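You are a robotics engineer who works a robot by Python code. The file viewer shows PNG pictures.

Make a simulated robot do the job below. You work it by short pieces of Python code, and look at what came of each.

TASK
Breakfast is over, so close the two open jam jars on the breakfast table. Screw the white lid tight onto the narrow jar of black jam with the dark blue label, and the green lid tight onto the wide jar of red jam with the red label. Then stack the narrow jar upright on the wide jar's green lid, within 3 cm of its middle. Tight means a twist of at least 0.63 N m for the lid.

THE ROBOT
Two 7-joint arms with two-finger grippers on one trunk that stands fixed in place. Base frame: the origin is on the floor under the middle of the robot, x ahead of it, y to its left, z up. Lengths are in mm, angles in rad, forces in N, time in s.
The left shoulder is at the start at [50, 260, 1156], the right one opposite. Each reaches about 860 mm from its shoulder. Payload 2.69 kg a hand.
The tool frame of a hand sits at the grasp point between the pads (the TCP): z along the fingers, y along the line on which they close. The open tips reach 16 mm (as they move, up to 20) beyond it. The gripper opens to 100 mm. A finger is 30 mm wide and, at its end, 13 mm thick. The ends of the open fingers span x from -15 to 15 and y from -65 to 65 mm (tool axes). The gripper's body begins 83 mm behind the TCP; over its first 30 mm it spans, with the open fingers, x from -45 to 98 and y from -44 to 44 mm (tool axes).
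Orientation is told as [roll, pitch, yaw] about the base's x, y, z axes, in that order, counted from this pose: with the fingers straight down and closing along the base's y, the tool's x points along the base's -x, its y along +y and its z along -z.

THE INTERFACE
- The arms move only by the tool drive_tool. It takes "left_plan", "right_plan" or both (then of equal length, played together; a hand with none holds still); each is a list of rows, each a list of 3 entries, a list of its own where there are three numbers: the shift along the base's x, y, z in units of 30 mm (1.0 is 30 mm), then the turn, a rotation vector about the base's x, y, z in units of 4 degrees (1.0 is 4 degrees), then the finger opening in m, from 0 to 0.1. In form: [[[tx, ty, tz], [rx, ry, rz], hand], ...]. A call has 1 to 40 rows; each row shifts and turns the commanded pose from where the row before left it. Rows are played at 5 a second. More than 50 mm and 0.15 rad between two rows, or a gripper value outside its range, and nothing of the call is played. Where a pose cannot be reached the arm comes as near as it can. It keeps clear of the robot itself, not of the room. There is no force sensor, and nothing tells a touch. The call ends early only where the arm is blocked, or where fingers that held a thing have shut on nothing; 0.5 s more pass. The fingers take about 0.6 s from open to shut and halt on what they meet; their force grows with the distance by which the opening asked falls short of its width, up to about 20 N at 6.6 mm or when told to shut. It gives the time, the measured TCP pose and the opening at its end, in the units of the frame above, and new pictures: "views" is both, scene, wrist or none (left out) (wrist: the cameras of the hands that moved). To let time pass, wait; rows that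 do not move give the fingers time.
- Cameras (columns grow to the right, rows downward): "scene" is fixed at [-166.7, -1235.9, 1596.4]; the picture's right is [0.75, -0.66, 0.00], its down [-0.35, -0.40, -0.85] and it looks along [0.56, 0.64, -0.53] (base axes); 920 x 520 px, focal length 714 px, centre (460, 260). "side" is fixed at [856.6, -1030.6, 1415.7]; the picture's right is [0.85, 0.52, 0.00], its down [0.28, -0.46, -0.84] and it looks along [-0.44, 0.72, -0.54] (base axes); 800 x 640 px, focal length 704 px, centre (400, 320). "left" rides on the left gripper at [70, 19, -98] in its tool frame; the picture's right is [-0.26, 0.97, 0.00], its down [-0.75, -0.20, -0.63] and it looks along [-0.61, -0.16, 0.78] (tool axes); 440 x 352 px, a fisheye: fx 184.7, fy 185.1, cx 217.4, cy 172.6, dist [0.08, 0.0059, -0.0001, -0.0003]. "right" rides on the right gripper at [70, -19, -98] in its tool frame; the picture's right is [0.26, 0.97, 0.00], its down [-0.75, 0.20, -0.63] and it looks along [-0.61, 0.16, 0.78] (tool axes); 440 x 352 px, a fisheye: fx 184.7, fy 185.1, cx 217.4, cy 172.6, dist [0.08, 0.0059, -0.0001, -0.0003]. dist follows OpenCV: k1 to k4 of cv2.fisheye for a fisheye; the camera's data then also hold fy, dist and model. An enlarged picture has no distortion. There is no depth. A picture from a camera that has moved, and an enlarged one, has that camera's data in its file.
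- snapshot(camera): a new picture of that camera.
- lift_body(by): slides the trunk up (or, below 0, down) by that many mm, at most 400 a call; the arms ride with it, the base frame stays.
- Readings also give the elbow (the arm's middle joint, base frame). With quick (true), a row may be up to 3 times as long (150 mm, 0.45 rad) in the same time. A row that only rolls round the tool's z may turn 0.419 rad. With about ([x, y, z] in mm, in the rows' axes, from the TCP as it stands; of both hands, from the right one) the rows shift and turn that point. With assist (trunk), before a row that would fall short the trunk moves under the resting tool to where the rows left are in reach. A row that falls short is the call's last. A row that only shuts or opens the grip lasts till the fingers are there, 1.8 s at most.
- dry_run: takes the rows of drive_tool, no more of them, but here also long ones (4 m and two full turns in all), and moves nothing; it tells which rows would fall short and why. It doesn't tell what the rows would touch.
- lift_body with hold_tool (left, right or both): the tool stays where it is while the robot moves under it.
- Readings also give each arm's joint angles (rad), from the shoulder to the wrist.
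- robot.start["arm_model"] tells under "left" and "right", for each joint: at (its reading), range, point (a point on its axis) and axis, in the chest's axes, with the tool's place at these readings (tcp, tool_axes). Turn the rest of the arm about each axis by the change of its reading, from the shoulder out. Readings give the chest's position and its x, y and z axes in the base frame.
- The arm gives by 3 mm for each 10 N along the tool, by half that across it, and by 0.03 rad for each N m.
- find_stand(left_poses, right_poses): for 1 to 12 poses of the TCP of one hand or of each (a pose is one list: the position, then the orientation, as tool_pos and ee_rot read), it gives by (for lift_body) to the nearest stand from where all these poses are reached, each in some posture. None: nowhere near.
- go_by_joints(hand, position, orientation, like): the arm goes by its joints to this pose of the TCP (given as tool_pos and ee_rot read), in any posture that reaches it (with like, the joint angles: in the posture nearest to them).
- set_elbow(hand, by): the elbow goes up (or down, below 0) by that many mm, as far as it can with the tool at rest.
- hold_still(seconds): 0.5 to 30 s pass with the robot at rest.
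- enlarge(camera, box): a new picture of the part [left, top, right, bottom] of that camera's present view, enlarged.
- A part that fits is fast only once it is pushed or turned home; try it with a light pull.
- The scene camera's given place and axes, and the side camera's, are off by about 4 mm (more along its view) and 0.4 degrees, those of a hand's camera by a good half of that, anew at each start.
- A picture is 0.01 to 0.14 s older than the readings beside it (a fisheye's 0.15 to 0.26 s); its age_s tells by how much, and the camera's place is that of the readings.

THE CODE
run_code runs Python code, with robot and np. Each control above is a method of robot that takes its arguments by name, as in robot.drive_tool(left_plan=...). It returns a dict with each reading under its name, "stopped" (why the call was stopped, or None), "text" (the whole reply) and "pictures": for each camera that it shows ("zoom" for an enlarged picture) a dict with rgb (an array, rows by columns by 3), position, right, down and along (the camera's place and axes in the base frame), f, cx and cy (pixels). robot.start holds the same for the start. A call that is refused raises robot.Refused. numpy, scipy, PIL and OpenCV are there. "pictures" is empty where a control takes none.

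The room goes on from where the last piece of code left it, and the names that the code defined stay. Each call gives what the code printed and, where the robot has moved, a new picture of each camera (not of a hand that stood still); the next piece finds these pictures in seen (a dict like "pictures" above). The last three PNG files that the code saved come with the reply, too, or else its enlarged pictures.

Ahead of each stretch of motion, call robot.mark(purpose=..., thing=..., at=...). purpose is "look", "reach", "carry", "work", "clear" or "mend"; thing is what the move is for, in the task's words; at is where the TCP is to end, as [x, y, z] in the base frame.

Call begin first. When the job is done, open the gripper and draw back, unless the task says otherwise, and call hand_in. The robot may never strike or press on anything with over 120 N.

Request:
begin()

```text
The code runs in /workdir/runs/start0.
clock: 0.0
left_tool_pos: [445.1, -11.2, 1136.1]
left_ee_rot: [-0.001, -0.001, 0.001]
left_opening: 100.0
left_joint angles: [1.902, 0.148, -1.431, 1.449, -1.262, 1.789, -1.784]
left_elbow: [363.6, 288.3, 1266.2]
right_tool_pos: [313.6, -447.3, 1074.4]
right_ee_rot: [0.0, 0.0, 0.001]
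right_opening: 99.9
right_joint angles: [0.325, 2.162, -0.262, 2.145, 2.107, -1.37, 0.344]
right_elbow: [12.6, -535.9, 1333.7]
trunk travel left (down, up): [-214.0, 109.0]
chest position: [-0.0, -0.1, 1155.2]
chest axes: [[1.0, 0.0004, 0.0], [-0.0004, 1.0, 0.0], [0.0, 0.0, 1.0]]
at 0 s; pictures: scene, right, left, side
```

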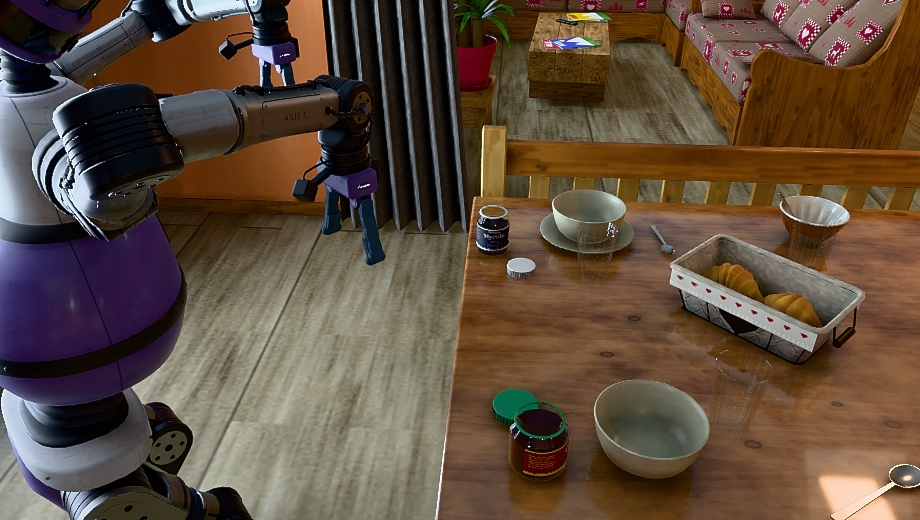

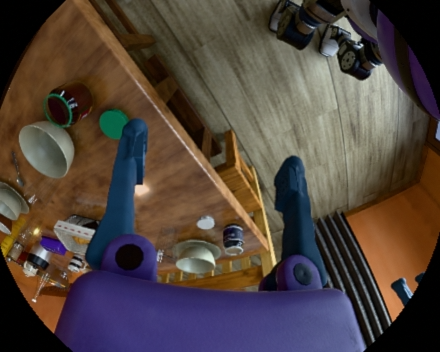

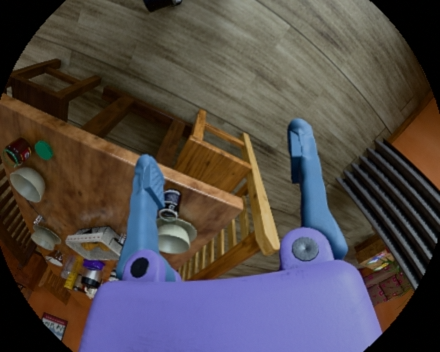

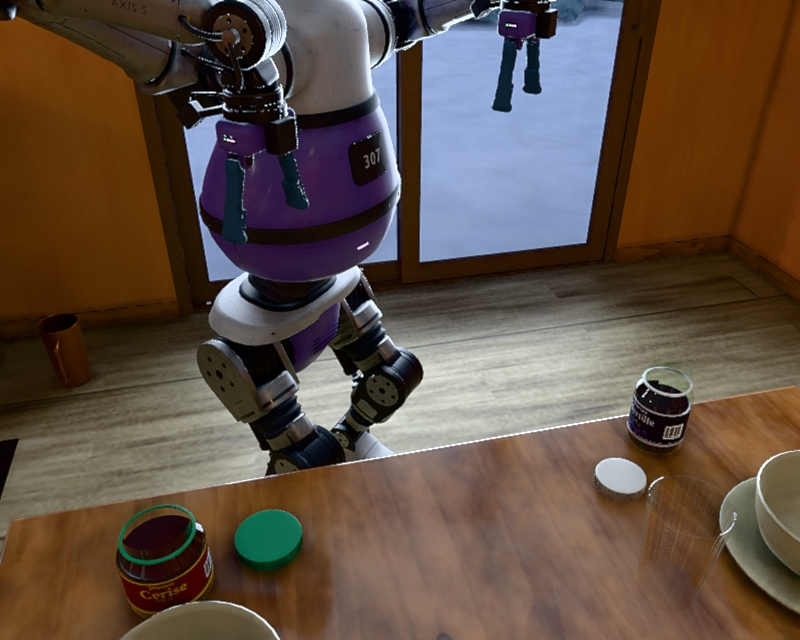

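```python
import json
from PIL import Image
S=robot.start
print(S.keys())
for k,p in S['pictures'].items():
    print(k,{a:(b if a!='rgb' else b.shape) for a,b in p.items()})
print(json.dumps(S['arm_model'],default=str))
Z={}
def zoom(cam,box,name):
    r=robot.enlarge(camera=cam,box=box)
    p=r['pictures']['zoom']; Z[name]=p
    Image.fromarray(p['rgb']).save(name+'.png')
    print(name,{a:(b if a!='rgb' else b.shape) for a,b in p.items()})
    return p
zoom('side',[100,480,320,640],'side_wide')
zoom('side',[575,350,755,530],'side_narrow')
zoom('scene',[470,375,590,495],'scene_wide')
```

```text
dict_keys(['stopped', 'text', 'clock', 'left_tool_pos', 'left_ee_rot', 'left_opening', 'left_joint angles', 'left_elbow', 'right_tool_pos', 'right_ee_rot', 'right_opening', 'right_joint angles', 'right_elbow', 'trunk travel left (down, up)', 'chest position', 'chest axes', 'pictures', 'arm_model'])
scene {'position': array([ -166.7, -1235.9,  1596.4]), 'right': array([ 0.7541, -0.6567,  0.    ]), 'down': array([-0.3465, -0.3979, -0.8495]), 'along': array([ 0.5578,  0.6406, -0.5277]), 'f': 714.3, 'cx': 460.0, 'cy': 260.0, 'age_s': 0.047, 'rgb': (520, 920, 3)}
right {'position': array([ 245.1, -465.2, 1173.2]), 'right': array([-2.587e-01,  9.660e-01,  3.000e-04]), 'down': array([0.7497, 0.2006, 0.6308]), 'along': array([ 0.6092,  0.1634, -0.776 ]), 'f': 184.7, 'cx': 217.4, 'cy': 172.6, 'fy': 185.1, 'dist': array([ 0.08  ,  0.0059, -0.0001, -0.0003]), 'model': 'fisheye', 'age_s': 0.192, 'rgb': (352, 440, 3)}
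left {'position': array([ 373.2,    6.7, 1232.8]), 'right': array([2.575e-01, 9.663e-01, 8.000e-04]), 'down': array([ 0.7506, -0.2006,  0.6297]), 'along': array([ 0.6086, -0.1614, -0.7769]), 'f': 184.7, 'cx': 217.4, 'cy': 172.6, 'fy': 185.1, 'dist': array([ 0.08  ,  0.0059, -0.0001, -0.0003]), 'model': 'fisheye', 'age_s': 0.215, 'rgb': (352, 440, 3)}
side {'position': array([  856.6, -1030.6,  1415.7]), 'right': array([0.8539, 0.5204, 0.    ]), 'down': array([ 0.2806, -0.4605, -0.8422]), 'along': array([-0.4382,  0.7191, -0.5392]), 'f': 704.0, 'cx': 400.0, 'cy': 320.0, 'age_s': 0.054, 'rgb': (640, 800, 3)}
{"left": {"at": [1.90189, 0.14765, -1.43152, 1.44793, -1.26135, 1.78931, -1.78355], "range": [[-1.15192, 2.96706], [-0.40143, 2.56563], [-2.56563, 2.56563], [0.03491, 2.51327], [-2.86234, 2.86234], [-2.00713, 2.00713], [-3.00197, 3.00197]], "point": [[50.0, 191.4, 0.0], [50.0, 260.0, 0.0], [142.6, 274.6, 31.8], [360.5, 289.0, 109.7], [400.0, 196.6, 137.8], [445.0, -11.0, 185.0], [445.0, -11.0, 130.0]], "axis": [[0.0, -1.0, 0.0], [-0.3251, 0.0, 0.9457], [-0.9354, -0.1472, -0.3216], [0.3413, -0.1374, -0.9299], [-0.2066, 0.9541, -0.2168], [0.9774, 0.2116, 0.0], [0.0, 0.0, 1.0]], "slides": [false, false, false, false, false, false, false], "tcp": [445.0, -11.0, -20.0], "tool_axes": [[-1.0, -0.0004, 0.0], [-0.0004, 1.0, 0.0], [0.0, 0.0, -1.0]]}, "right": {"at": [0.32533, 2.16229, -0.26145, 2.14536, 2.10714, -1.37078, 0.34313], "range": [[-1.15192, 2.96706], [-0.40143, 2.56563], [-2.56563, 2.56563], [0.03491, 2.51327], [-2.86234, 2.86234], [-2.00713, 2.00713], [-3.00197, 3.00197]], "point": [[50.0, -191.4, 0.0], [50.0, -260.0, 0.0], [32.4, -342.2, 52.3], [10.9, -536.8, 176.4], [113.1, -518.5, 166.1], [313.9, -446.7, 122.9], [313.9, -446.7, 67.9]], "axis": [[0.0, -1.0, 0.0],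 [-0.9475, 0.0, -0.3197], [-0.1782, -0.8301, 0.5283], [-0.0115, 0.5386, 0.8425], [0.9228, 0.3301, -0.1985], [0.3368, -0.9416, -0.0001], [0.0002, 0.0002, -1.0]], "slides": [false, false, false, false, false, false, false], "tcp": [313.9, -446.7, -82.1], "tool_axes": [[-1.0, -0.0004, -0.0002], [-0.0004, 1.0, 0.0002], [0.0002, 0.0002, -1.0]]}}
side_wide {'position': array([  856.6, -1030.6,  1415.7]), 'right': array([0.8539, 0.5204, 0.    ]), 'down': array([ 0.2806, -0.4605, -0.8422]), 'along': array([-0.4382,  0.7191, -0.5392]), 'f': 2560.0, 'cx': 1090.9, 'cy': -523.6, 'age_s': 0.054, 'rgb': (640, 800, 3)}
side_narrow {'position': array([  856.6, -1030.6,  1415.7]), 'right': array([0.8539, 0.5204, 0.    ]), 'down': array([ 0.2806, -0.4605, -0.8422]), 'along': array([-0.4382,  0.7191, -0.5392]), 'f': 2503.1, 'cx': -542.2, 'cy': -106.7, 'age_s': 0.054, 'rgb': (640, 800, 3)}
scene_wide {'position': array([ -166.7, -1235.9,  1596.4]), 'right': array([ 0.7541, -0.6567,  0.    ]), 'down': array([-0.3465, -0.3979, -0.8495]), 'along': array([ 0.5578,  0.6406, -0.5277]), 'f': 3095.5, 'cx': 156.7, 'cy': -498.3, 'age_s': 0.047, 'rgb': (520, 920, 3)}
at 0 s; pictures: side_wide.png, side_narrow.png, scene_wide.png
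```

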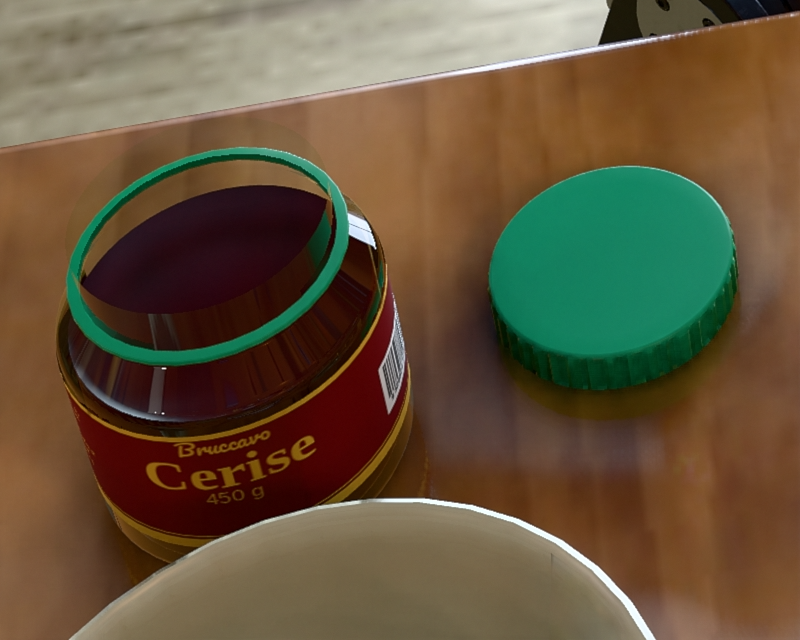

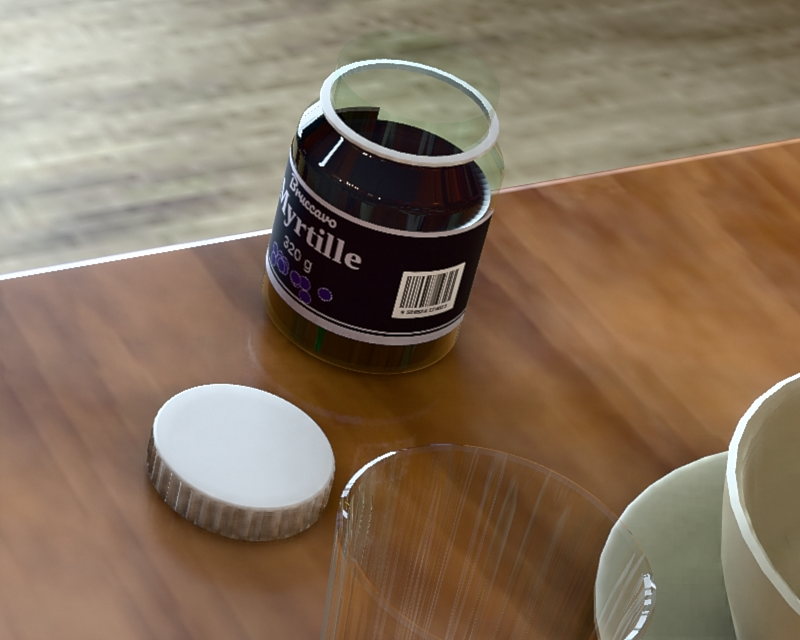

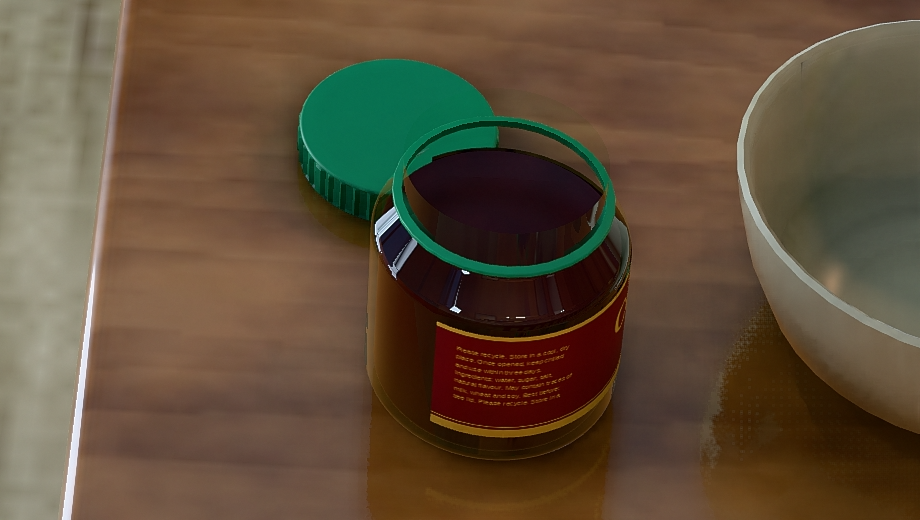

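```python
zoom('scene',[460,195,630,291],'scene_narrow')
zoom('scene',[570,320,800,490],'scene_bowl')
zoom('right',[20,60,160,180],'right_wide')
```

```text
scene_narrow {'position': array([ -166.7, -1235.9,  1596.4]), 'right': array([ 0.7541, -0.6567,  0.    ]), 'down': array([-0.3465, -0.3979, -0.8495]), 'along': array([ 0.5578,  0.6406, -0.5277]), 'f': 3865.9, 'cx': 0.0, 'cy': 352.0, 'age_s': 0.047, 'rgb': (520, 920, 3)}
scene_bowl {'position': array([ -166.7, -1235.9,  1596.4]), 'right': array([ 0.7541, -0.6567,  0.    ]), 'down': array([-0.3465, -0.3979, -0.8495]), 'along': array([ 0.5578,  0.6406, -0.5277]), 'f': 2185.1, 'cx': -228.2, 'cy': -183.5, 'age_s': 0.047, 'rgb': (520, 920, 3)}
right_wide {'position': array([ 245.1, -465.2, 1173.2]), 'right': array([-2.587e-01,  9.660e-01,  3.000e-04]), 'down': array([0.7497, 0.2006, 0.6308]), 'along': array([ 0.6092,  0.1634, -0.776 ]), 'f': 306.2, 'cx': 537.4, 'cy': 364.1, 'age_s': 0.192, 'rgb': (440, 440, 3)}
at 0 s; pictures: scene_narrow.png, scene_bowl.png, right_wide.png
```

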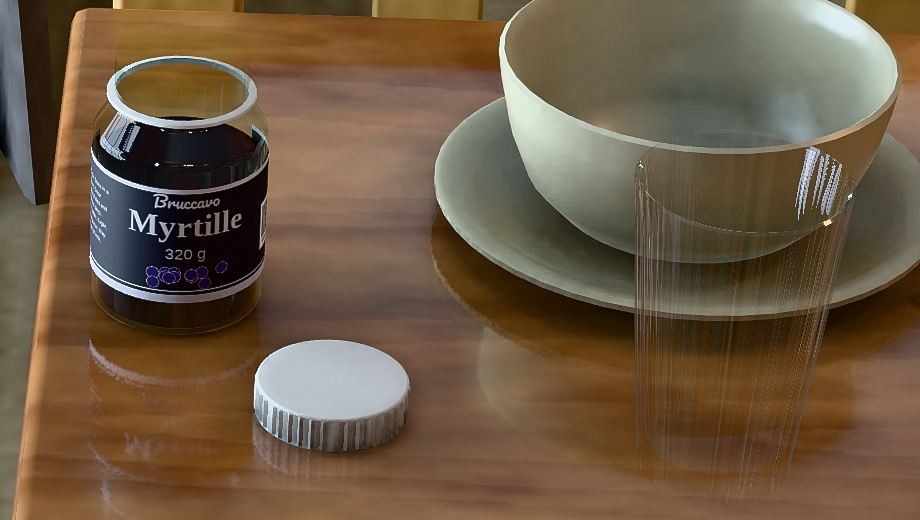

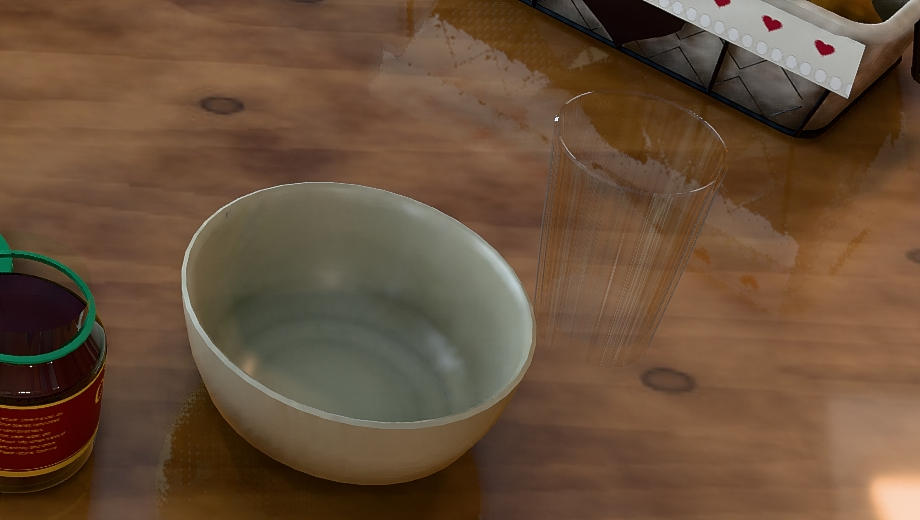

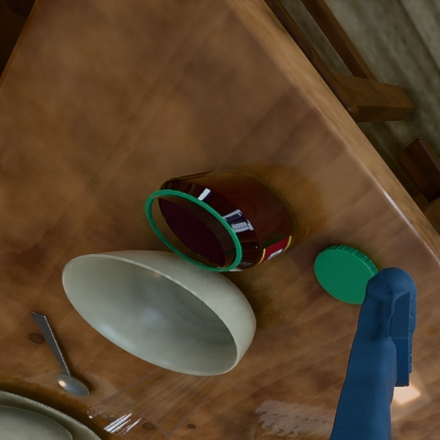

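```python
import cv2
from scipy.optimize import least_squares
from scipy.spatial.transform import Rotation as Rot
np.set_printoptions(precision=2,suppress=True,linewidth=160)
def camR(p): return np.array([p['right'],p['down'],p['along']],float)
def ray(p,uv):
    uv=np.atleast_2d(np.array(uv,float))
    if p.get('model')=='fisheye':
        K=np.array([[p['f'],0,p['cx']],[0,p['fy'],p['cy']],[0,0,1]])
        n=cv2.fisheye.undistortPoints(uv.reshape(-1,1,2),K,np.array(p['dist'],float)).reshape(-1,2)
    else:
        n=(uv-[p['cx'],p['cy']])/p['f']
    d=np.c_[n,np.ones(len(n))]@camR(p)
    return d/np.linalg.norm(d,axis=1)[:,None]
def proj(p,X):
    X=np.atleast_2d(np.array(X,float)); c=(X-p['position'])@camR(p).T
    if p.get('model')=='fisheye':
        r=np.hypot(c[:,0],c[:,1]); th=np.arctan2(r,c[:,2]); k=p['dist']
        td=th*(1+k[0]*th**2+k[1]*th**4+k[2]*th**6+k[3]*th**8)
        return np.c_[p['cx']+p['f']*td*c[:,0]/r,p['cy']+p['fy']*td*c[:,1]/r]
    return c[:,:2]/c[:,2:]*p['f']+[p['cx'],p['cy']]
def onz(p,uv,z):
    d=ray(p,uv); t=(z-p['position'][2])/d[:,2]; return p['position']+d*t[:,None]
def tri(obs):
    A=np.zeros((3,3));b=np.zeros(3)
    for p,uv in obs:
        d=ray(p,uv)[0];M=np.eye(3)-np.outer(d,d);A+=M;b+=M@p['position']
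    X=np.linalg.solve(A,b)
    return X,[np.linalg.norm(np.cross(X-p['position'],ray(p,uv)[0])) for p,uv in obs]
def fitcirc(obs,x0,z=None):
    def res(q):
        zz=q[2] if z is None else z
        return np.concatenate([np.linalg.norm(onz(p,uv,zz)[:,:2]-q[:2],axis=1)-q[3] for p,uv in obs])
    s=least_squares(res,x0); q=s.x.copy()
    if z is not None:q[2]=z
    return q,np.sqrt(np.mean(s.fun**2))
def circ(c,r,n=90):
    a=np.linspace(0,2*np.pi,n); return np.c_[c[0]+r*np.cos(a),c[1]+r*np.sin(a),np.full(n,c[2])]
O={}
O['wide_rim']=[(Z['side_wide'],[(67,285),(95,217),(160,167),(245,147),(310,162),(348,215),(325,280),(245,340),(165,355),(100,335)]),(Z['scene_wide'],[(392,187),(420,137),(490,116),(570,138),(615,198),(590,245),(515,270),(430,240)])]
O['green']=[(Z['side_wide'],[(489,275),(520,208),(575,175),(630,166),(700,188),(735,245),(705,310),(650,345),(590,357),(520,335)]),(Z['scene_wide'],[(299,120),(330,76),(395,59),(460,77),(492,108),(325,170),(375,192)])]
O['narrow_rim']=[(Z['side_narrow'],[(321,95),(340,68),(385,59),(450,76),(490,108),(498,130),(475,152),(430,160),(360,138)]),(Z['scene_narrow'],[(107,90),(130,64),(182,55),(235,65),(257,90),(235,113),(182,123),(130,113)])]
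O['white']=[(Z['side_narrow'],[(153,430),(175,395),(220,384),(285,400),(325,435),(334,465),(310,500),(262,511),(190,485)]),(Z['scene_narrow'],[(254,380),(280,349),(330,339),(385,351),(410,382),(385,410),(335,421),(280,411)])]
O['glass1']=[(Z['side_narrow'],[(340,505),(385,455),(450,444),(550,470),(630,535),(655,595)]),(Z['scene_narrow'],[(636,175),(670,140),(740,130),(820,150),(853,190),(828,224),(760,234),(680,217)])]
O['bowl1']=[(Z['side_wide'],[(72,638),(180,555),(300,511),(400,498),(500,515),(590,565),(652,638)]),(Z['scene_bowl'],[(182,272),(220,208),(320,182),(440,210),(515,275),(535,335),(500,400),(400,428),(280,400),(205,335)])]
F={}
for k,o in O.items():
    X,_=tri([(p,np.mean(uv,0)) for p,uv in o])
    F[k],e=fitcirc(o,[*X,35]); print(k,F[k],e)
    for ob in o: print('   single',fitcirc([ob],F[k],z=F[k][2]))
```

```text
wide_rim [ 408.39 -751.24  867.46   35.67] 1.4664680525077054
   single (array([ 408.54, -752.9 ,  867.46,   35.76]), np.float64(0.383518310313555))
   single (array([ 408.21, -749.16,  867.46,   35.44]), np.float64(0.7516091570693654))
green [ 458.62 -655.95  797.39   36.59] 0.9671774225483566
   single (array([ 458.59, -656.92,  797.39,   36.45]), np.float64(0.35049022227549975))
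   single (array([ 458.48, -653.88,  797.39,   36.26]), np.float64(0.31639609871273183))
narrow_rim [ 777.43 -259.92  877.52   29.08] 1.1245867742372457
   single (array([ 777.56, -258.51,  877.52,   28.9 ]), np.float64(0.5886747897442781))
   single (array([ 777.36, -261.36,  877.52,   29.16]), np.float64(0.4842720182719375))
white [ 763.8  -362.75  795.34   29.92] 0.6022666718824491
   single (array([ 763.82, -362.32,  795.34,   29.78]), np.float64(0.23677024695166313))
   single (array([ 763.82, -363.18,  795.34,   30.03]), np.float64(0.6996774795541087))
glass1 [ 849.06 -483.85  903.61   39.6 ] 0.8222459143897672
   single (array([ 849.12, -483.4 ,  903.61,   40.08]), np.float64(0.21051608810842642))
   single (array([ 849.08, -484.53,  903.61,   39.05]), np.float64(0.47929456187769054))
bowl1 [ 542.04 -845.69  855.73   80.72] 1.2233449843950324
   single (array([ 542.34, -848.22,  855.73,   81.65]), np.float64(0.34865280690063877))
   single (array([ 542.02, -844.45,  855.73,   81.39]), np.float64(0.5735331539304286))
at 0 s; pictures: none, as the robot has not moved
```

```python
def zoom(cam,box,name,save=True,gamma=None):
    r=robot.enlarge(camera=cam,box=[float(b) for b in box])
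    p=r['pictures']['zoom']; Z[name]=p
    if save:
        im=p['rgb']
        if gamma: im=(255*(im/255.)**gamma).astype(np.uint8)
        Image.fromarray(im).save(name+'.png')
    return p
zoom('side',[595,352,728,458],'a')
zoom('scene',[420,185,573,271],'b')
zoom('side',[190,120,350,248],'c',gamma=0.6)
P=S['pictures']
print(onz(P['side'],[(12,520),(400,455),(800,387),(0,560)],780))
print(onz(P['scene'],[(474,197),(455,360),(437,520),(920,213)],780))
```

```text
[[ 179.55 -784.42  780.  ]
 [ 507.87 -458.32  780.  ]
 [ 932.22  -34.02  780.  ]
 [ 219.82 -825.63  780.  ]]
[[ 920.82  -40.76  780.  ]
 [ 469.64 -491.64  780.  ]
 [ 230.71 -731.66  780.  ]
 [1678.28 -813.9   780.  ]]
at 0 s; pictures: a.png, b.png, c.png
```

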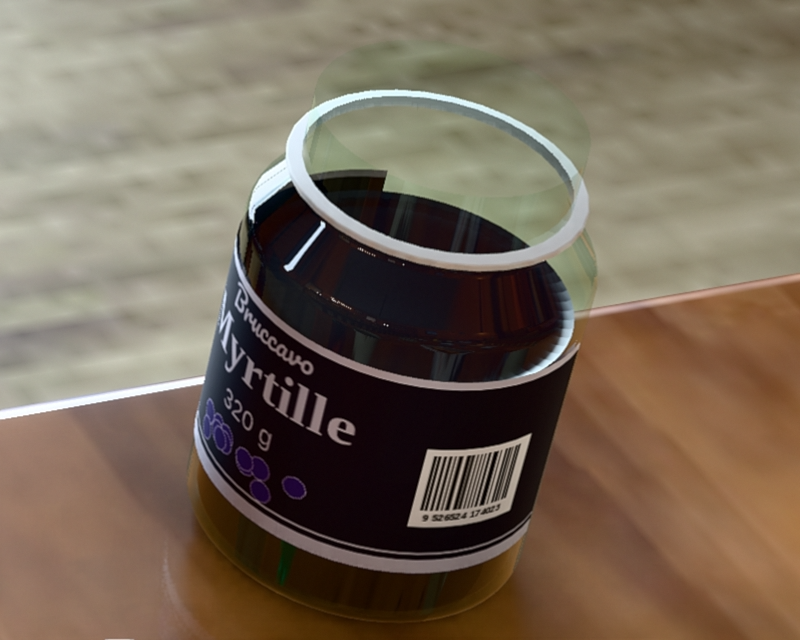

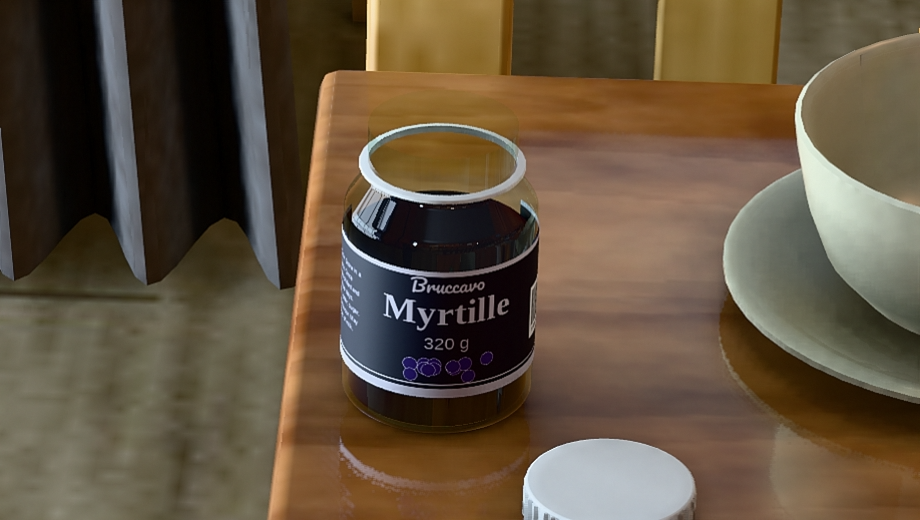

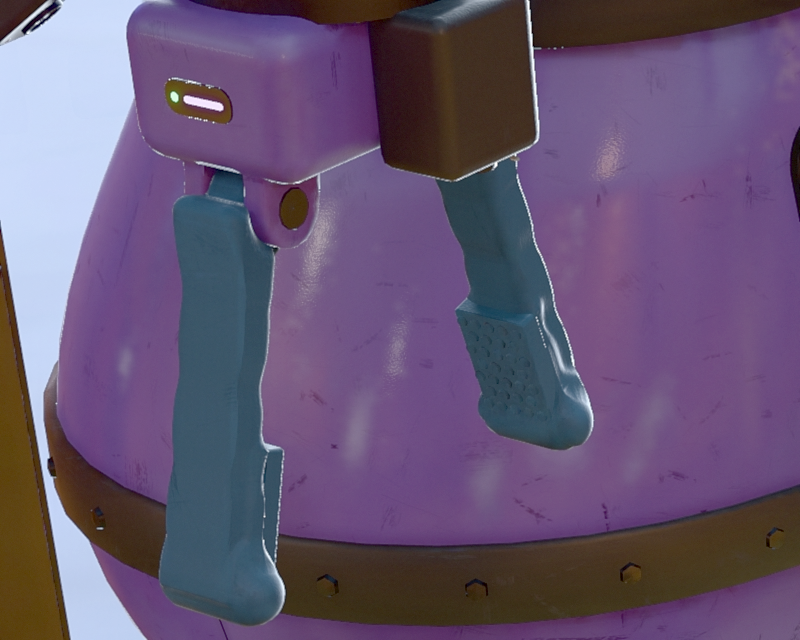

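```python
zoom('scene',[270,180,430,270],'sc_rf',gamma=0.6)
zoom('side',[450,15,583,121],'sd_lf',gamma=0.6)
zoom('right',[90,100,330,300],'r_f',gamma=0.7)
```

```text
at 0 s; pictures: sc_rf.png, sd_lf.png, r_f.png
```

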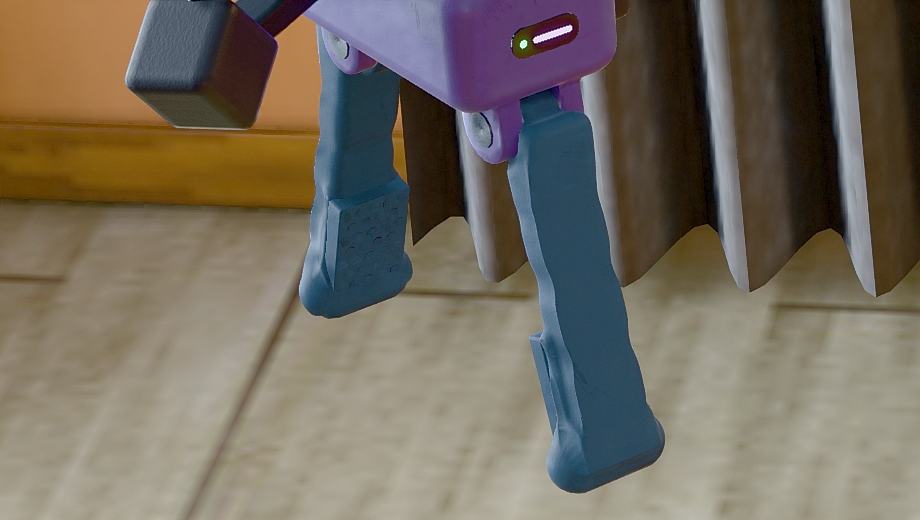

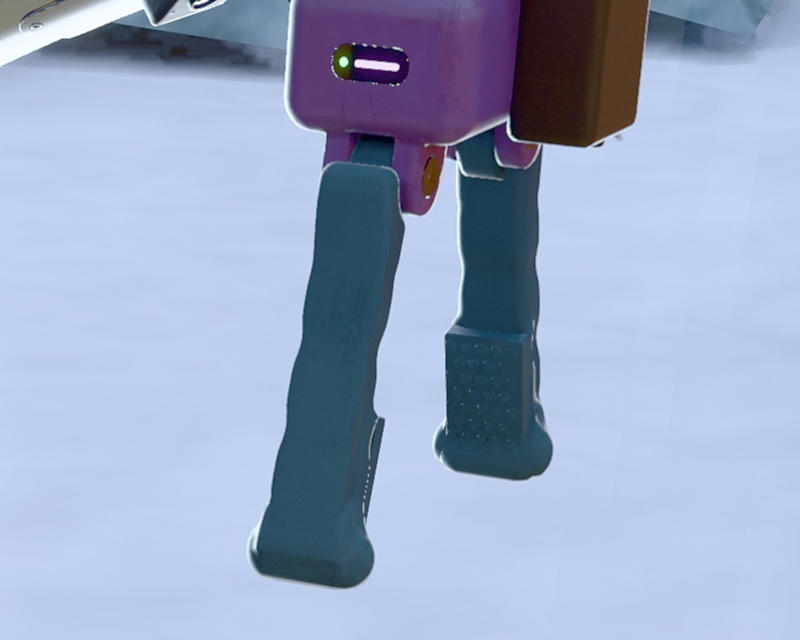

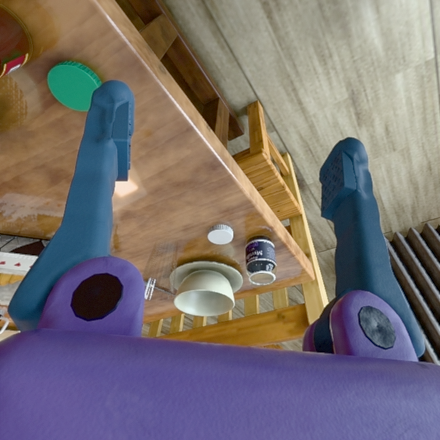

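```python
R0=np.diag([-1.,1,-1])
def Rtool(rpy): return Rot.from_euler('xyz',rpy).as_matrix()@R0
def rpy(R): return Rot.from_matrix(R@R0.T).as_euler('xyz')
pR=np.array(S['right_tool_pos']);RR=Rtool(S['right_ee_rot'])
def T(obs):
    X,e=tri(obs); return RR.T@(X-pR),np.array(e)
print('pad top near',T([(Z['c'],(457,310)),(Z['sc_rf'],(340,210))]))
print('pad top far',T([(Z['c'],(523,323)),(Z['sc_rf'],(408,187))]))
print('pad bot near',T([(Z['c'],(483,400)),(Z['sc_rf'],(334,290))]))
print('led',T([(Z['c'],(175,98)),(Z['sc_rf'],(523,44))]))
print('pivot',T([(Z['r_f'],(97,296)),(Z['sc_rf'],(481,129))]))
print('pivot+',T([(Z['r_f'],(378,327)),(Z['sc_rf'],(337,42))]))
# hand camera rays on tool-x planes
def onx(p,uv,x):
    o=RR.T@(p['position']-pR); d=ray(p,uv)@RR; return o+d*((x-o[0])/d[:,0])[:,None]
print(onx(Z['r_f'],[(333,221),(345,152),(127,181),(131,100)],11))
print(onx(Z['r_f'],[(97,296),(378,327)],17))
# jars
print('narrow base',[ (z,fitcirc([(Z['a'],[(192,515),(230,565),(300,602),(400,620),(470,608),(513,575)])],[777,-260,z,35],z=z)) for z in (775,780,785)])
print('narrow base sc',[ (z,fitcirc([(Z['b'],[(345,392),(370,420),(440,434),(500,424),(529,400)])],[777,-260,z,35],z=z)) for z in (775,780,785)])
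print('wide base sc',[ (z,fitcirc([(Z['scene_wide'],[(368,375),(400,425),(450,452),(510,460),(570,443),(608,405)])],[408,-750,z,42],z=z)) for z in (775,780,785)])
```

```text
pad top near (array([ 11.81,  45.6 , -15.94]), array([0.56, 0.56]))
pad top far (array([ -8.73,  45.54, -16.18]), array([0.06, 0.06]))
pad bot near (array([12.24, 52.61, 10.58]), array([0.52, 0.52]))
led (array([  8.4 , -42.81, -94.96]), array([0.56, 0.56]))
pivot (array([ 14.09, -31.15, -73.95]), array([3.03, 3.03]))
pivot+ (array([ 22.5 ,  20.59, -79.05]), array([1.76, 1.76]))
[[ 11.    29.54 -45.52]
 [ 11.    49.59  -1.52]
 [ 11.   -35.07 -44.4 ]
 [ 11.   -47.79   0.76]]
[[ 17.   -29.41 -78.24]
 [ 17.    26.43 -78.25]]
narrow base [(775, (array([ 776.3 , -246.2 ,  775.  ,   36.28]), np.float64(0.3533993752461346))), (780, (array([ 776.93, -252.32,  780.  ,   36.  ]), np.float64(0.3506414588907441))), (785, (array([ 777.55, -258.44,  785.  ,   35.72]), np.float64(0.3478835427515616)))]
narrow base sc [(775, (array([ 787.77, -251.16,  775.  ,   35.05]), np.float64(0.37882944278814334))), (780, (array([ 781.96, -257.16,  780.  ,   34.83]), np.float64(0.37652344401883187))), (785, (array([ 776.15, -263.15,  785.  ,   34.62]), np.float64(0.3742174454678653)))]
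wide base sc [(775, (array([ 416.82, -741.91,  775.  ,   43.12]), np.float64(0.10819795520798874))), (780, (array([ 413.27, -744.92,  780.  ,   42.86]), np.float64(0.10753933607001052))), (785, (array([ 409.72, -747.92,  785.  ,   42.6 ]), np.float64(0.10688071691227341)))]
at 0 s; pictures: none, as the robot has not moved
```

```python
def overlay(p,curves,name,gamma=None,scale=1):
    im=p['rgb'].copy()
    if gamma: im=(255*(im/255.)**gamma).astype(np.uint8)
    if scale!=1: im=cv2.resize(im,None,fx=scale,fy=scale,interpolation=cv2.INTER_CUBIC)
    im=np.ascontiguousarray(im)
    cols=[(255,0,0),(255,255,0),(0,255,255),(255,0,255),(0,255,0),(255,255,255)]
    for i,c in enumerate(curves):
        uv=(proj(p,c)+0.5)*scale-0.5
        if len(uv)==1: cv2.circle(im,tuple((uv[0]*16).astype(int)),48,cols[i%6],1,cv2.LINE_AA,4)
        else: cv2.polylines(im,[(uv*16).astype(np.int32)],False,cols[i%6],1,cv2.LINE_AA,4)
    Image.fromarray(im).save(name+'.png'); return im
def W(pts,p=pR,R=RR): return np.array(pts,float)@R.T+p
cs=[W([[-15,-65,16],[15,-65,16],[15,65,16],[-15,65,16],[-15,-65,16]]),W([[-11,-50,0],[11,-50,0],[11,50,0],[-11,50,0],[-11,-50,0]]),W([[-45,-44,-83],[98,-44,-83],[98,44,-83],[-45,44,-83],[-45,-44,-83]]),W([[70,-19,-98]])]
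for n in ['c','sc_rf','r_f']: overlay(Z[n],cs,'o_'+n,gamma=0.6)
print({a:b for a,b in Z['r_f'].items() if a!='rgb'})
```

```text
{'position': array([ 245.1, -465.2, 1173.2]), 'right': array([-0.26,  0.97,  0.  ]), 'down': array([0.75, 0.2 , 0.63]), 'along': array([ 0.61,  0.16, -0.78]), 'f': 260.5, 'cx': 237.2, 'cy': 162.2, 'age_s': 0.192}
at 0 s; pictures: o_c.png, o_sc_rf.png, o_r_f.png
```

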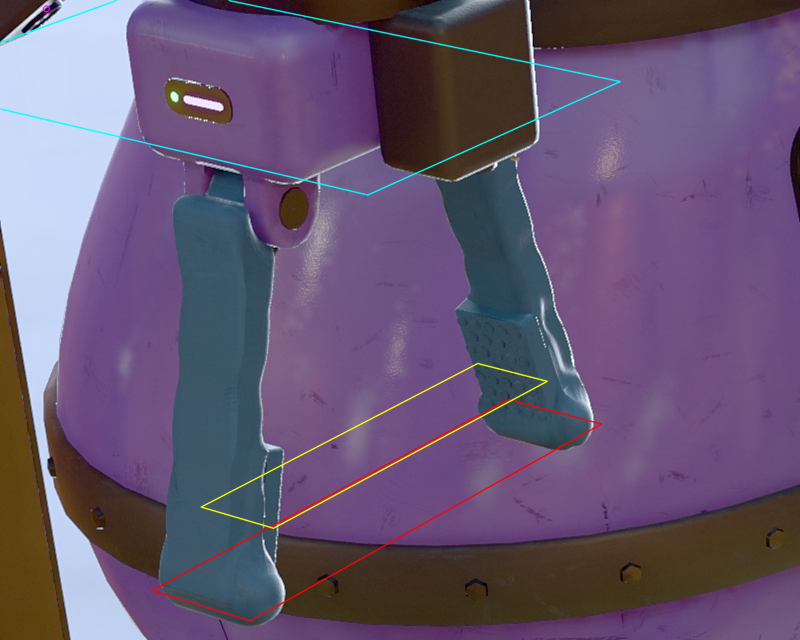

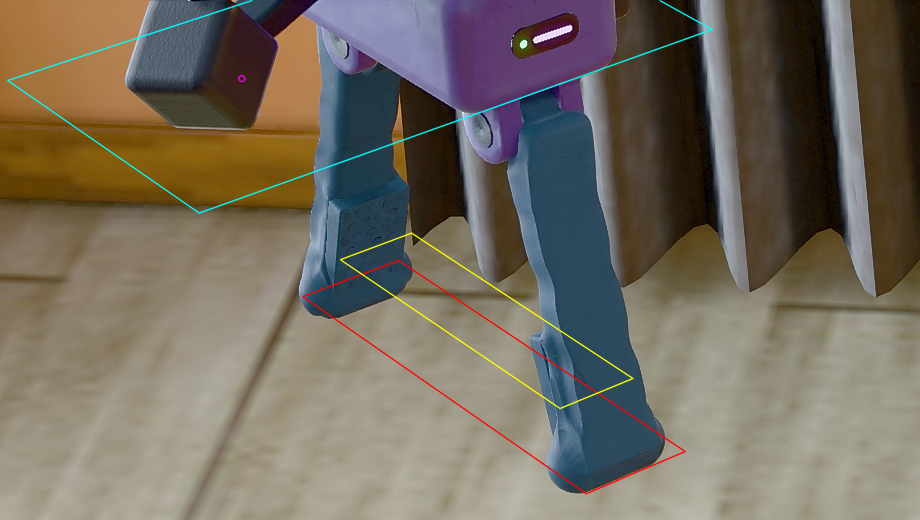

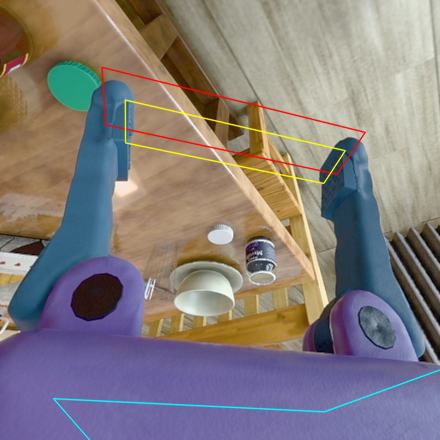

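```python
from scipy.spatial.transform import Slerp
from scipy.interpolate import PchipInterpolator
D=np.pi/180
def Rz(a): return Rot.from_euler('z',a*D).as_matrix()
def Ry(a): return Rot.from_euler('y',a*D).as_matrix()
def Rdown(yaw,tilt=0): return Rz(yaw)@Ry(-tilt)@R0      # fingers lean toward azimuth yaw
def Rside(az,camup=True):
    z=np.array([np.cos(az*D),np.sin(az*D),0]);x=np.array([0,0,1. if camup else -1.]);return np.c_[x,np.cross(z,x),z]
CMD={'left':[np.array([445.,-11,1136]),R0.copy(),100.],'right':[np.array(S['right_tool_pos'],float),R0.copy(),100.]}
def torows(hand,poses):
    p,R,_=CMD[hand];rows=[]
    for q,Q,o in poses:
        rows.append([list(map(float,(q-p)/30)),list(map(float,Rot.from_matrix(Q@R.T).as_rotvec()/(4*D))),float(o)/1000]);p,R=q,Q
    return rows
def ease(n,ramp=0.3):
    t=(np.arange(n)+0.5)/n; v=np.minimum(1,np.minimum(t,1-t)/ramp); v=np.sin(v*np.pi/2); return np.cumsum(v)/v.sum()
def bez(pts,s):
    pts=[np.array(p,float) for p in pts]
    while len(pts)>1: pts=[a*(1-s)+b*s for a,b in zip(pts[:-1],pts[1:])]
    return pts[0]
def sl(Ra,Rb,s): return Rot.from_rotvec(Rot.from_matrix(Rb@Ra.T).as_rotvec()*s).as_matrix()@Ra
def sub(s,a,b):
    u=float(np.clip((s-a)/(b-a),0,1)); return u
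def seg(start,p,R=None,o=None,n=10,via=(),rs=(0,1),os_=(0,1),Rf=None,ramp=0.3):
    p0,Ra,o0=start; R=Ra if R is None else R; o=o0 if o is None else o; out=[]
    for s in ease(n,ramp):
        u=sub(s,*rs)
        out.append([bez([p0,*via,p],s),Rf(u) if Rf else sl(Ra,R,u),o0+(o-o0)*sub(s,*os_)])
    return out
def stats(rows): return len(rows),round(max(np.linalg.norm(r[0])*30 for r in rows),1),round(max(np.linalg.norm(r[1])*4*D for r in rows),3)
def plan(left=None,right=None):
    kw={};n=max(len(left or []),len(right or []))
    for h,ps in (('left',left),('right',right)):
        if ps: kw[h+'_plan']=torows(h,list(ps)+[ps[-1]]*(n-len(ps))); print(h,stats(kw[h+'_plan']))
    return kw
def dry(left=None,right=None,**k):
    r=robot.dry_run(**plan(left,right),**k); print(r['text']); return r
LOG=[]
def go(left=None,right=None,**k):
    global LAST
    r=robot.drive_tool(**plan(left,right),**k); LAST=r; LOG.append(r)
    for h,ps in (('left',left),('right',right)):
        if ps: CMD[h]=[ps[-1][0].copy(),ps[-1][1].copy(),ps[-1][2]]
    report(r); return r
def meas(r,h): return np.array(r[h+'_tool_pos'],float),Rtool(r[h+'_ee_rot'])
def report(r):
    print('t',r['clock'],'stopped',r['stopped'],'chest',r['chest position'])
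    for h in ('left','right'):
        p,R=meas(r,h)
        print(h,p,'dp',p-CMD[h][0],'drot(mrad)',1000*Rot.from_matrix(R@CMD[h][1].T).as_rotvec(),'open',r[h+'_opening'],'q',r[h+'_joint angles'],'elb',r[h+'_elbow'])
for t in (28,31,34):
    a=seg(CMD['right'],[762,-363,850],Rdown(-5,t),80,n=14,via=[[700,-380,1000]])
    a+=seg(a[-1],[762,-363,807],n=4)
    dry(right=a)
for up in (True,False):
    b=seg(CMD['left'],[490,-190,900],Rside(-55,up),n=28)
    b+=seg(b[-1],[550,-270,900],n=5)
    dry(left=b)
```

```text
right (18, np.float64(60.5), np.float64(0.045))
right hand would fall short: row 9, 10, 11, 12, 13, 14, 15, 16, 17, 18 (row 9: joint 1, 2 at its end (1 is at the shoulder); short by 18.0 mm and 0.017 rad; another posture of the arm reaches the last pose; with assist the robot looks for a place from which the rows are in reach)
right (18, np.float64(60.5), np.float64(0.05))
right hand would fall short: row 9, 10, 11, 12, 13, 14, 15, 16, 17, 18 (row 9: joint 1, 2 at its end (1 is at the shoulder); short by 11.0 mm and 0.017 rad; another posture of the arm reaches the last pose; with assist the robot looks for a place from which the rows are in reach)
right (18, np.float64(60.5), np.float64(0.055))
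right hand would fall short: row 9, 10, 11, 12, 13, 14, 15, 16, 17, 18 (row 9: joint 1, 2 at its end (1 is at the shoulder); short by 5.0 mm and 0.0 rad; another posture of the arm reaches the last pose; with assist the robot looks for a place from which the rows are in reach)
left (33, np.float64(25.0), np.float64(0.113))
every row is in reach
left (33, np.float64(25.0), np.float64(0.081))
left hand would fall short: row 19, 20, 21, 22, 23, 24, 25, 26, 27 (row 19: joint 5 at its end (1 is at the shoulder); short by 9.0 mm and 0.052 rad; the last pose is in reach with the trunk moved by -100.0 mm; with assist the robot looks for a place from which the rows are in reach)
at 0 s; pictures: scene, side
```

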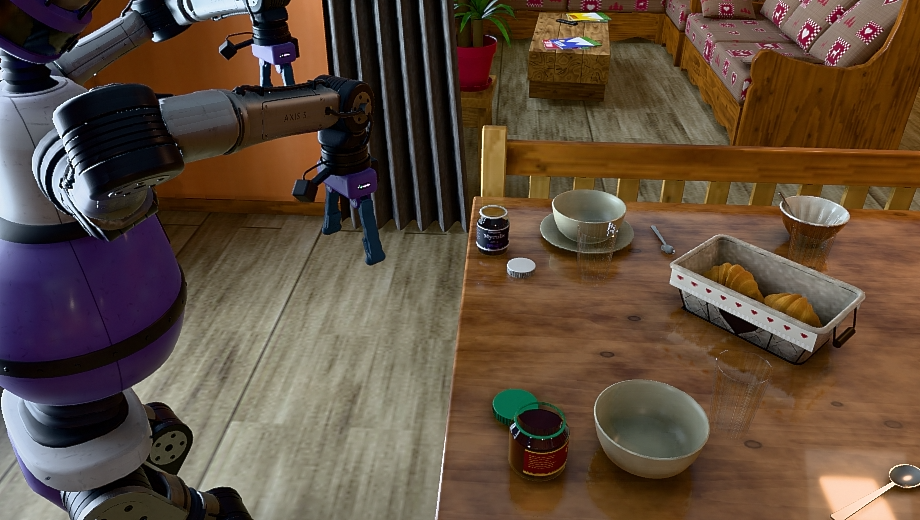

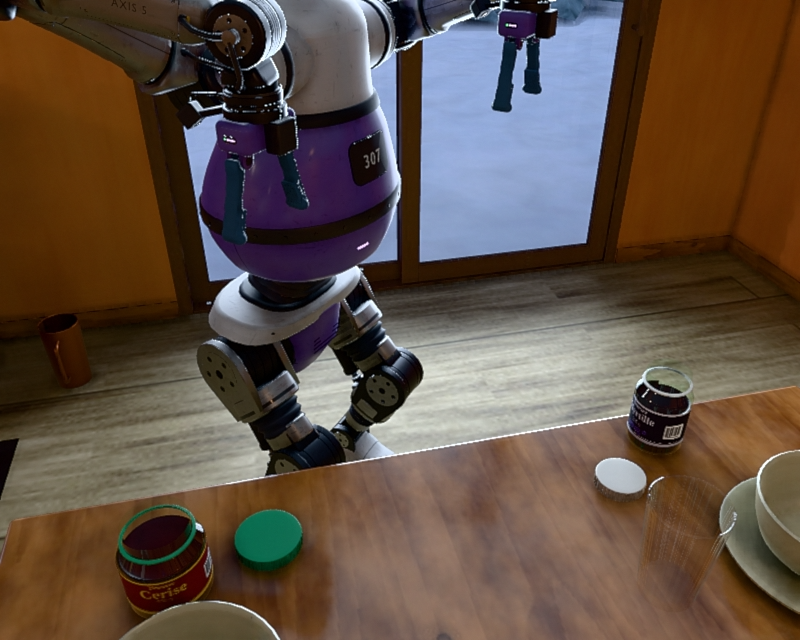

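```python
AM=S['arm_model']
def fk(h,q,cz=1156.):
    m=AM[h];R=np.eye(3);t=np.zeros(3);pts=[]
    for i in range(7):
        a=np.array(m['axis'][i]);a=a/np.linalg.norm(a);p=np.array(m['point'][i])
        pts.append(R@p+t)
        Q=Rot.from_rotvec(a*(q[i]-m['at'][i])).as_matrix()
        t=R@(p-Q@p)+t;R=R@Q
    o=np.array([0,0,cz])
    return R@m['tcp']+t+o,R@np.array(m['tool_axes']).T,np.array(pts)+o
def ik(h,p,R,q0,cz=1156.,elb=None,w=0.01):
    lo,hi=np.array(AM[h]['range']).T
    def res(q):
        P,Q,pts=fk(h,q,cz)
        r=[P-p,200*Rot.from_matrix(Q@R.T).as_rotvec(),0.2*(q-q0)]
        if elb is not None:r.append(w*(pts[3]-elb))
        return np.concatenate(r)
    s=least_squares(res,np.clip(q0,lo+1e-3,hi-1e-3),bounds=(lo,hi))
    return s.x,np.linalg.norm(s.fun[:6])
q0=np.array(S['right_joint angles'])
print(fk('right',q0))
tp=np.array([735,-362,885.]);tR=Rdown(-5,33)
for g in ([1.4,0.5,1.5,0.8,1.5,-0.9,0.4],[1.4,0.5,-1.5,0.8,1.5,-0.9,0.4],[1.4,0.5,1.5,0.8,-1.5,0.9,0.4],[1.4,0.5,-1.5,0.8,-1.5,0.9,0.4],[1.2,0.4,-0.8,0.8,2.2,-0.9,0.4]):
    q,e=ik('right',tp,tR,np.array(g));print(q,e,fk('right',q)[2][3])
    if e<1:
        for s in np.linspace(0,1,9):
            P,Q,pts=fk('right',q0+(q-q0)*s);print('    ',P,Q[:,2],pts[3])
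```

```text
(array([ 314.04, -446.79, 1073.68]), array([[-1.,  0.,  0.],
       [ 0.,  1.,  0.],
       [-0.,  0., -1.]]), array([[  50.  , -191.4 , 1156.  ],
       [  50.  , -260.  , 1156.  ],
       [  32.42, -342.22, 1208.28],
       [  10.98, -536.86, 1332.33],
       [ 113.19, -518.61, 1321.97],
       [ 314.  , -446.89, 1278.68],
       [ 314.01, -446.86, 1223.68]]))
[ 1.72 -0.22  2.28  1.    1.5   0.65  2.33] 0.0011628724611147207 [ 373.67 -202.19 1190.03]
     [ 314.04 -446.79 1073.68] [ 0.  0. -1.] [  10.98 -536.86 1332.33]
     [ 431.33 -399.99 1239.78] [ 0.68  0.29 -0.67] [  21.46 -575.56 1250.19]
     [ 398.09 -424.5  1466.18] [0.88 0.46 0.12] [  61.09 -589.97 1172.05]
     [ 242.01 -561.84 1596.84] [0.51 0.26 0.82] [ 124.87 -578.71 1110.41]
     [ 100.42 -766.93 1528.32] [-0.05 -0.27  0.96] [ 202.72 -541.7  1074.83]
     [ 113.75 -924.26 1294.33] [-0.32 -0.8   0.5 ] [ 280.7  -480.55 1070.  ]
     [ 307.69 -918.78 1035.86] [-0.11 -0.98 -0.19] [ 343.42 -399.08 1094.18]
     [ 569.37 -710.85  887.75] [ 0.32 -0.66 -0.68] [ 377.23 -303.48 1138.88]
     [ 735. -362.  885.] [ 0.54 -0.05 -0.84] [ 373.67 -202.19 1190.03]
[ 1.42  0.65 -1.62  1.    1.24 -0.89  0.58] 0.0002505546483638864 [ 321.81 -443.39 1114.2 ]
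     [ 314.04 -446.79 1073.68] [ 0.  0. -1.] [  10.98 -536.86 1332.33]
     [ 357.   -486.89 1048.95] [ 0.15  0.11 -0.98] [  12.17 -566.92 1272.75]
     [ 400.86 -514.62 1009.24] [ 0.25  0.18 -0.95] [  30.59 -584.89 1213.73]
     [ 448.92 -523.2   960.85] [ 0.31  0.22 -0.92] [  64.78 -590.18 1161.12]
     [ 501.79 -511.3   912.99] [ 0.35  0.23 -0.91] [ 111.48 -582.77 1119.92]
     [ 558.1  -482.7   874.78] [ 0.37  0.21 -0.91] [ 166.03 -563.19 1093.74]
     [ 616.26 -444.28  853.59] [ 0.39  0.16 -0.91] [ 222.97 -532.43 1084.4 ]
     [ 675.46 -402.79  855.26] [ 0.45  0.07 -0.89] [ 276.63 -491.92 1091.86]
     [ 735. -362.  885.] [ 0.54 -0.05 -0.84] [ 321.81 -443.39 1114.2 ]
[ 0.92  0.23 -0.01  0.96 -2.86  1.31  3.  ] 25.01149411319324 [ 316.99 -335.17  976.19]
[ 1.73  0.45 -2.57  0.77 -0.53  0.56  3.  ] 41.32070537905047 [ 350.68 -393.95 1186.22]
[ 1.31  0.64 -1.38  1.    1.1  -0.97  0.53] 0.0004909331614782816 [ 317.54 -441.82 1087.96]
     [ 314.04 -446.79 1073.68] [ 0.  0. -1.] [  10.98 -536.86 1332.33]
     [ 359.56 -487.89 1053.43] [ 0.15  0.09 -0.98] [  13.95 -566.81 1273.6 ]
     [ 404.94 -518.66 1019.12] [ 0.26  0.15 -0.95] [  32.55 -584.78 1214.97]
     [ 453.62 -532.13  975.53] [ 0.33  0.18 -0.93] [  65.57 -590.14 1161.63]
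     [ 506.73 -525.45  930.56] [ 0.37  0.18 -0.91] [ 110.29 -582.79 1118.1 ]
     [ 563.29 -500.15  892.69] [ 0.4   0.16 -0.9 ] [ 162.71 -563.17 1087.81]
     [ 621.37 -460.9   869.09] [ 0.42  0.12 -0.9 ] [ 218.07 -532.18 1072.72]
     [ 679.13 -413.37  865.19] [ 0.47  0.05 -0.88] [ 271.29 -491.16 1073.18]
     [ 735. -362.  885.] [ 0.54 -0.05 -0.84] [ 317.54 -441.82 1087.96]
at 0 s; pictures: none, as the robot has not moved
```

```python
def pose(p,R): return [float(v) for v in [*p,*rpy(R)]]
r=robot.find_stand(left_poses=[pose([550,-270,900],Rside(-55))],right_poses=[pose([764,-363,806],Rdown(-5,32)),pose([778,-260,915],Rdown(-5,32)),pose([778,-260,848],Rdown(-5,32)),pose([550,-270,970],Rdown(0)),pose([459,-656,805],Rdown(0)),pose([408,-751,890],Rdown(0)),pose([408,-751,1020],Rdown(0))])
print(r['text'])
def zat(cam,X,name,mag=6,save=False,gamma=None):
    p=S['pictures'][cam];h,w=p['rgb'].shape[:2];u,v=proj(p,X)[0];bw,bh=w/mag,h/mag
    l=int(np.clip(u-bw/2,0,w-bw-1));t=int(np.clip(v-bh/2,0,h-bh-1))
    return zoom(cam,[l,t,l+round(bw),t+round(bh)],name,save,gamma)
for cam in ('scene','side'):
    zat(cam,[764,-363,792],cam+'_wl0');zat(cam,[777,-260,840],cam+'_nj0',5);zat(cam,[459,-656,792],cam+'_gl0');zat(cam,[408,-751,835],cam+'_wj0',4.5)
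from scipy.ndimage import map_coordinates,gaussian_filter
def edgepts(p,X,rng=8,sig=1.2,sign=0,chan=None):
    uv=proj(p,X);t=np.gradient(uv,axis=0);n=np.c_[t[:,1],-t[:,0]];n/=np.linalg.norm(n,axis=1)[:,None]
    im=gaussian_filter(p['rgb'].astype(float),(sig,sig,0))
    if chan is not None: im=chan(im)[...,None]
    s=np.arange(-rng,rng+.01,.25);out=[];st=[]
    for a,b in zip(uv,n):
        q=a+s[:,None]*b
        v=np.stack([map_coordinates(im[...,c],[q[:,1],q[:,0]],order=1,mode='nearest') for c in range(im.shape[2])],1)
        g=np.linalg.norm(np.gradient(gaussian_filter(v,(2,0)),axis=0),axis=1)*4
        i=np.argmax(g);out.append(q[i]);st.append(g[i])
    return np.array(out),np.array(st)
def arc(p,c,r,a0,a1,n=30):
    # angles from the direction that faces the camera
    b=np.arctan2(*(p['position'][:2]-c[:2])[::-1]);a=b+np.linspace(a0,a1,n)*D
    return np.c_[c[0]+r*np.cos(a),c[1]+r*np.sin(a),np.full(n,c[2])]
def dots(p,uvs,name,gamma=0.8):
    im=np.ascontiguousarray((255*(p['rgb']/255.)**gamma).astype(np.uint8))
    for i,uv in enumerate(uvs):
        for u in uv: cv2.circle(im,tuple((u*16).astype(int)),24,[(255,0,0),(255,255,0),(0,255,255),(255,0,255)][i%4],-1,cv2.LINE_AA,4)
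    if name: Image.fromarray(im).save(name+'.png')
    return im
E={}
ims=[]
for cam,c in (('side',[763.8,-362.3,795.3]),('scene',[763.8,-363.2,795.3])):
    p=Z[cam+'_wl0'];c=np.array(c)
    top,_=edgepts(p,arc(p,c,29.9,0,354,60),6);bot,_=edgepts(p,arc(p,c-[0,0,13.5],30.2,-60,60,20),7)
    E[cam,'wl_top']=(p,top);E[cam,'wl_bot']=(p,bot);ims.append(dots(p,[top,bot],None)[100:480,200:700])
for cam,c in (('side',[458.6,-656.9,797.4]),('scene',[458.5,-653.9,797.4])):
    p=Z[cam+'_gl0'];c=np.array(c)
    top,_=edgepts(p,arc(p,c,36.4,0,354,60) if cam=='side' else arc(p,c,36.4,110,340,40),6);bot,_=edgepts(p,arc(p,c-[0,0,13.5],37,-60,60 if cam=='side' else -20,20),7)
    E[cam,'gl_top']=(p,top);E[cam,'gl_bot']=(p,bot);ims.append(dots(p,[top,bot],None)[100:480,200:700])
Image.fromarray(np.vstack([np.hstack(ims[:2]),np.hstack(ims[2:])])).save('e.png')
```

```text
code10:3: UserWarning: Gimbal lock detected. Setting third angle to zero since it is not possible to uniquely determine all angles.
  r=robot.find_stand(left_poses=[pose([550,-270,900],Rside(-55))],right_poses=[pose([764,-363,806],Rdown(-5,32)),pose([778,-260,915],Rdown(-5,32)),pose([778,-260,848],Rdown(-5,32)),pose([550,-270,970],Rdown(0)),pose([459,-656,805],Rdown(0)),pose([408,-751,890],Rdown(0)),pose([408,-751,1020],Rdown(0))])
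by: None
at 0 s; pictures: scene, side, e.png
```

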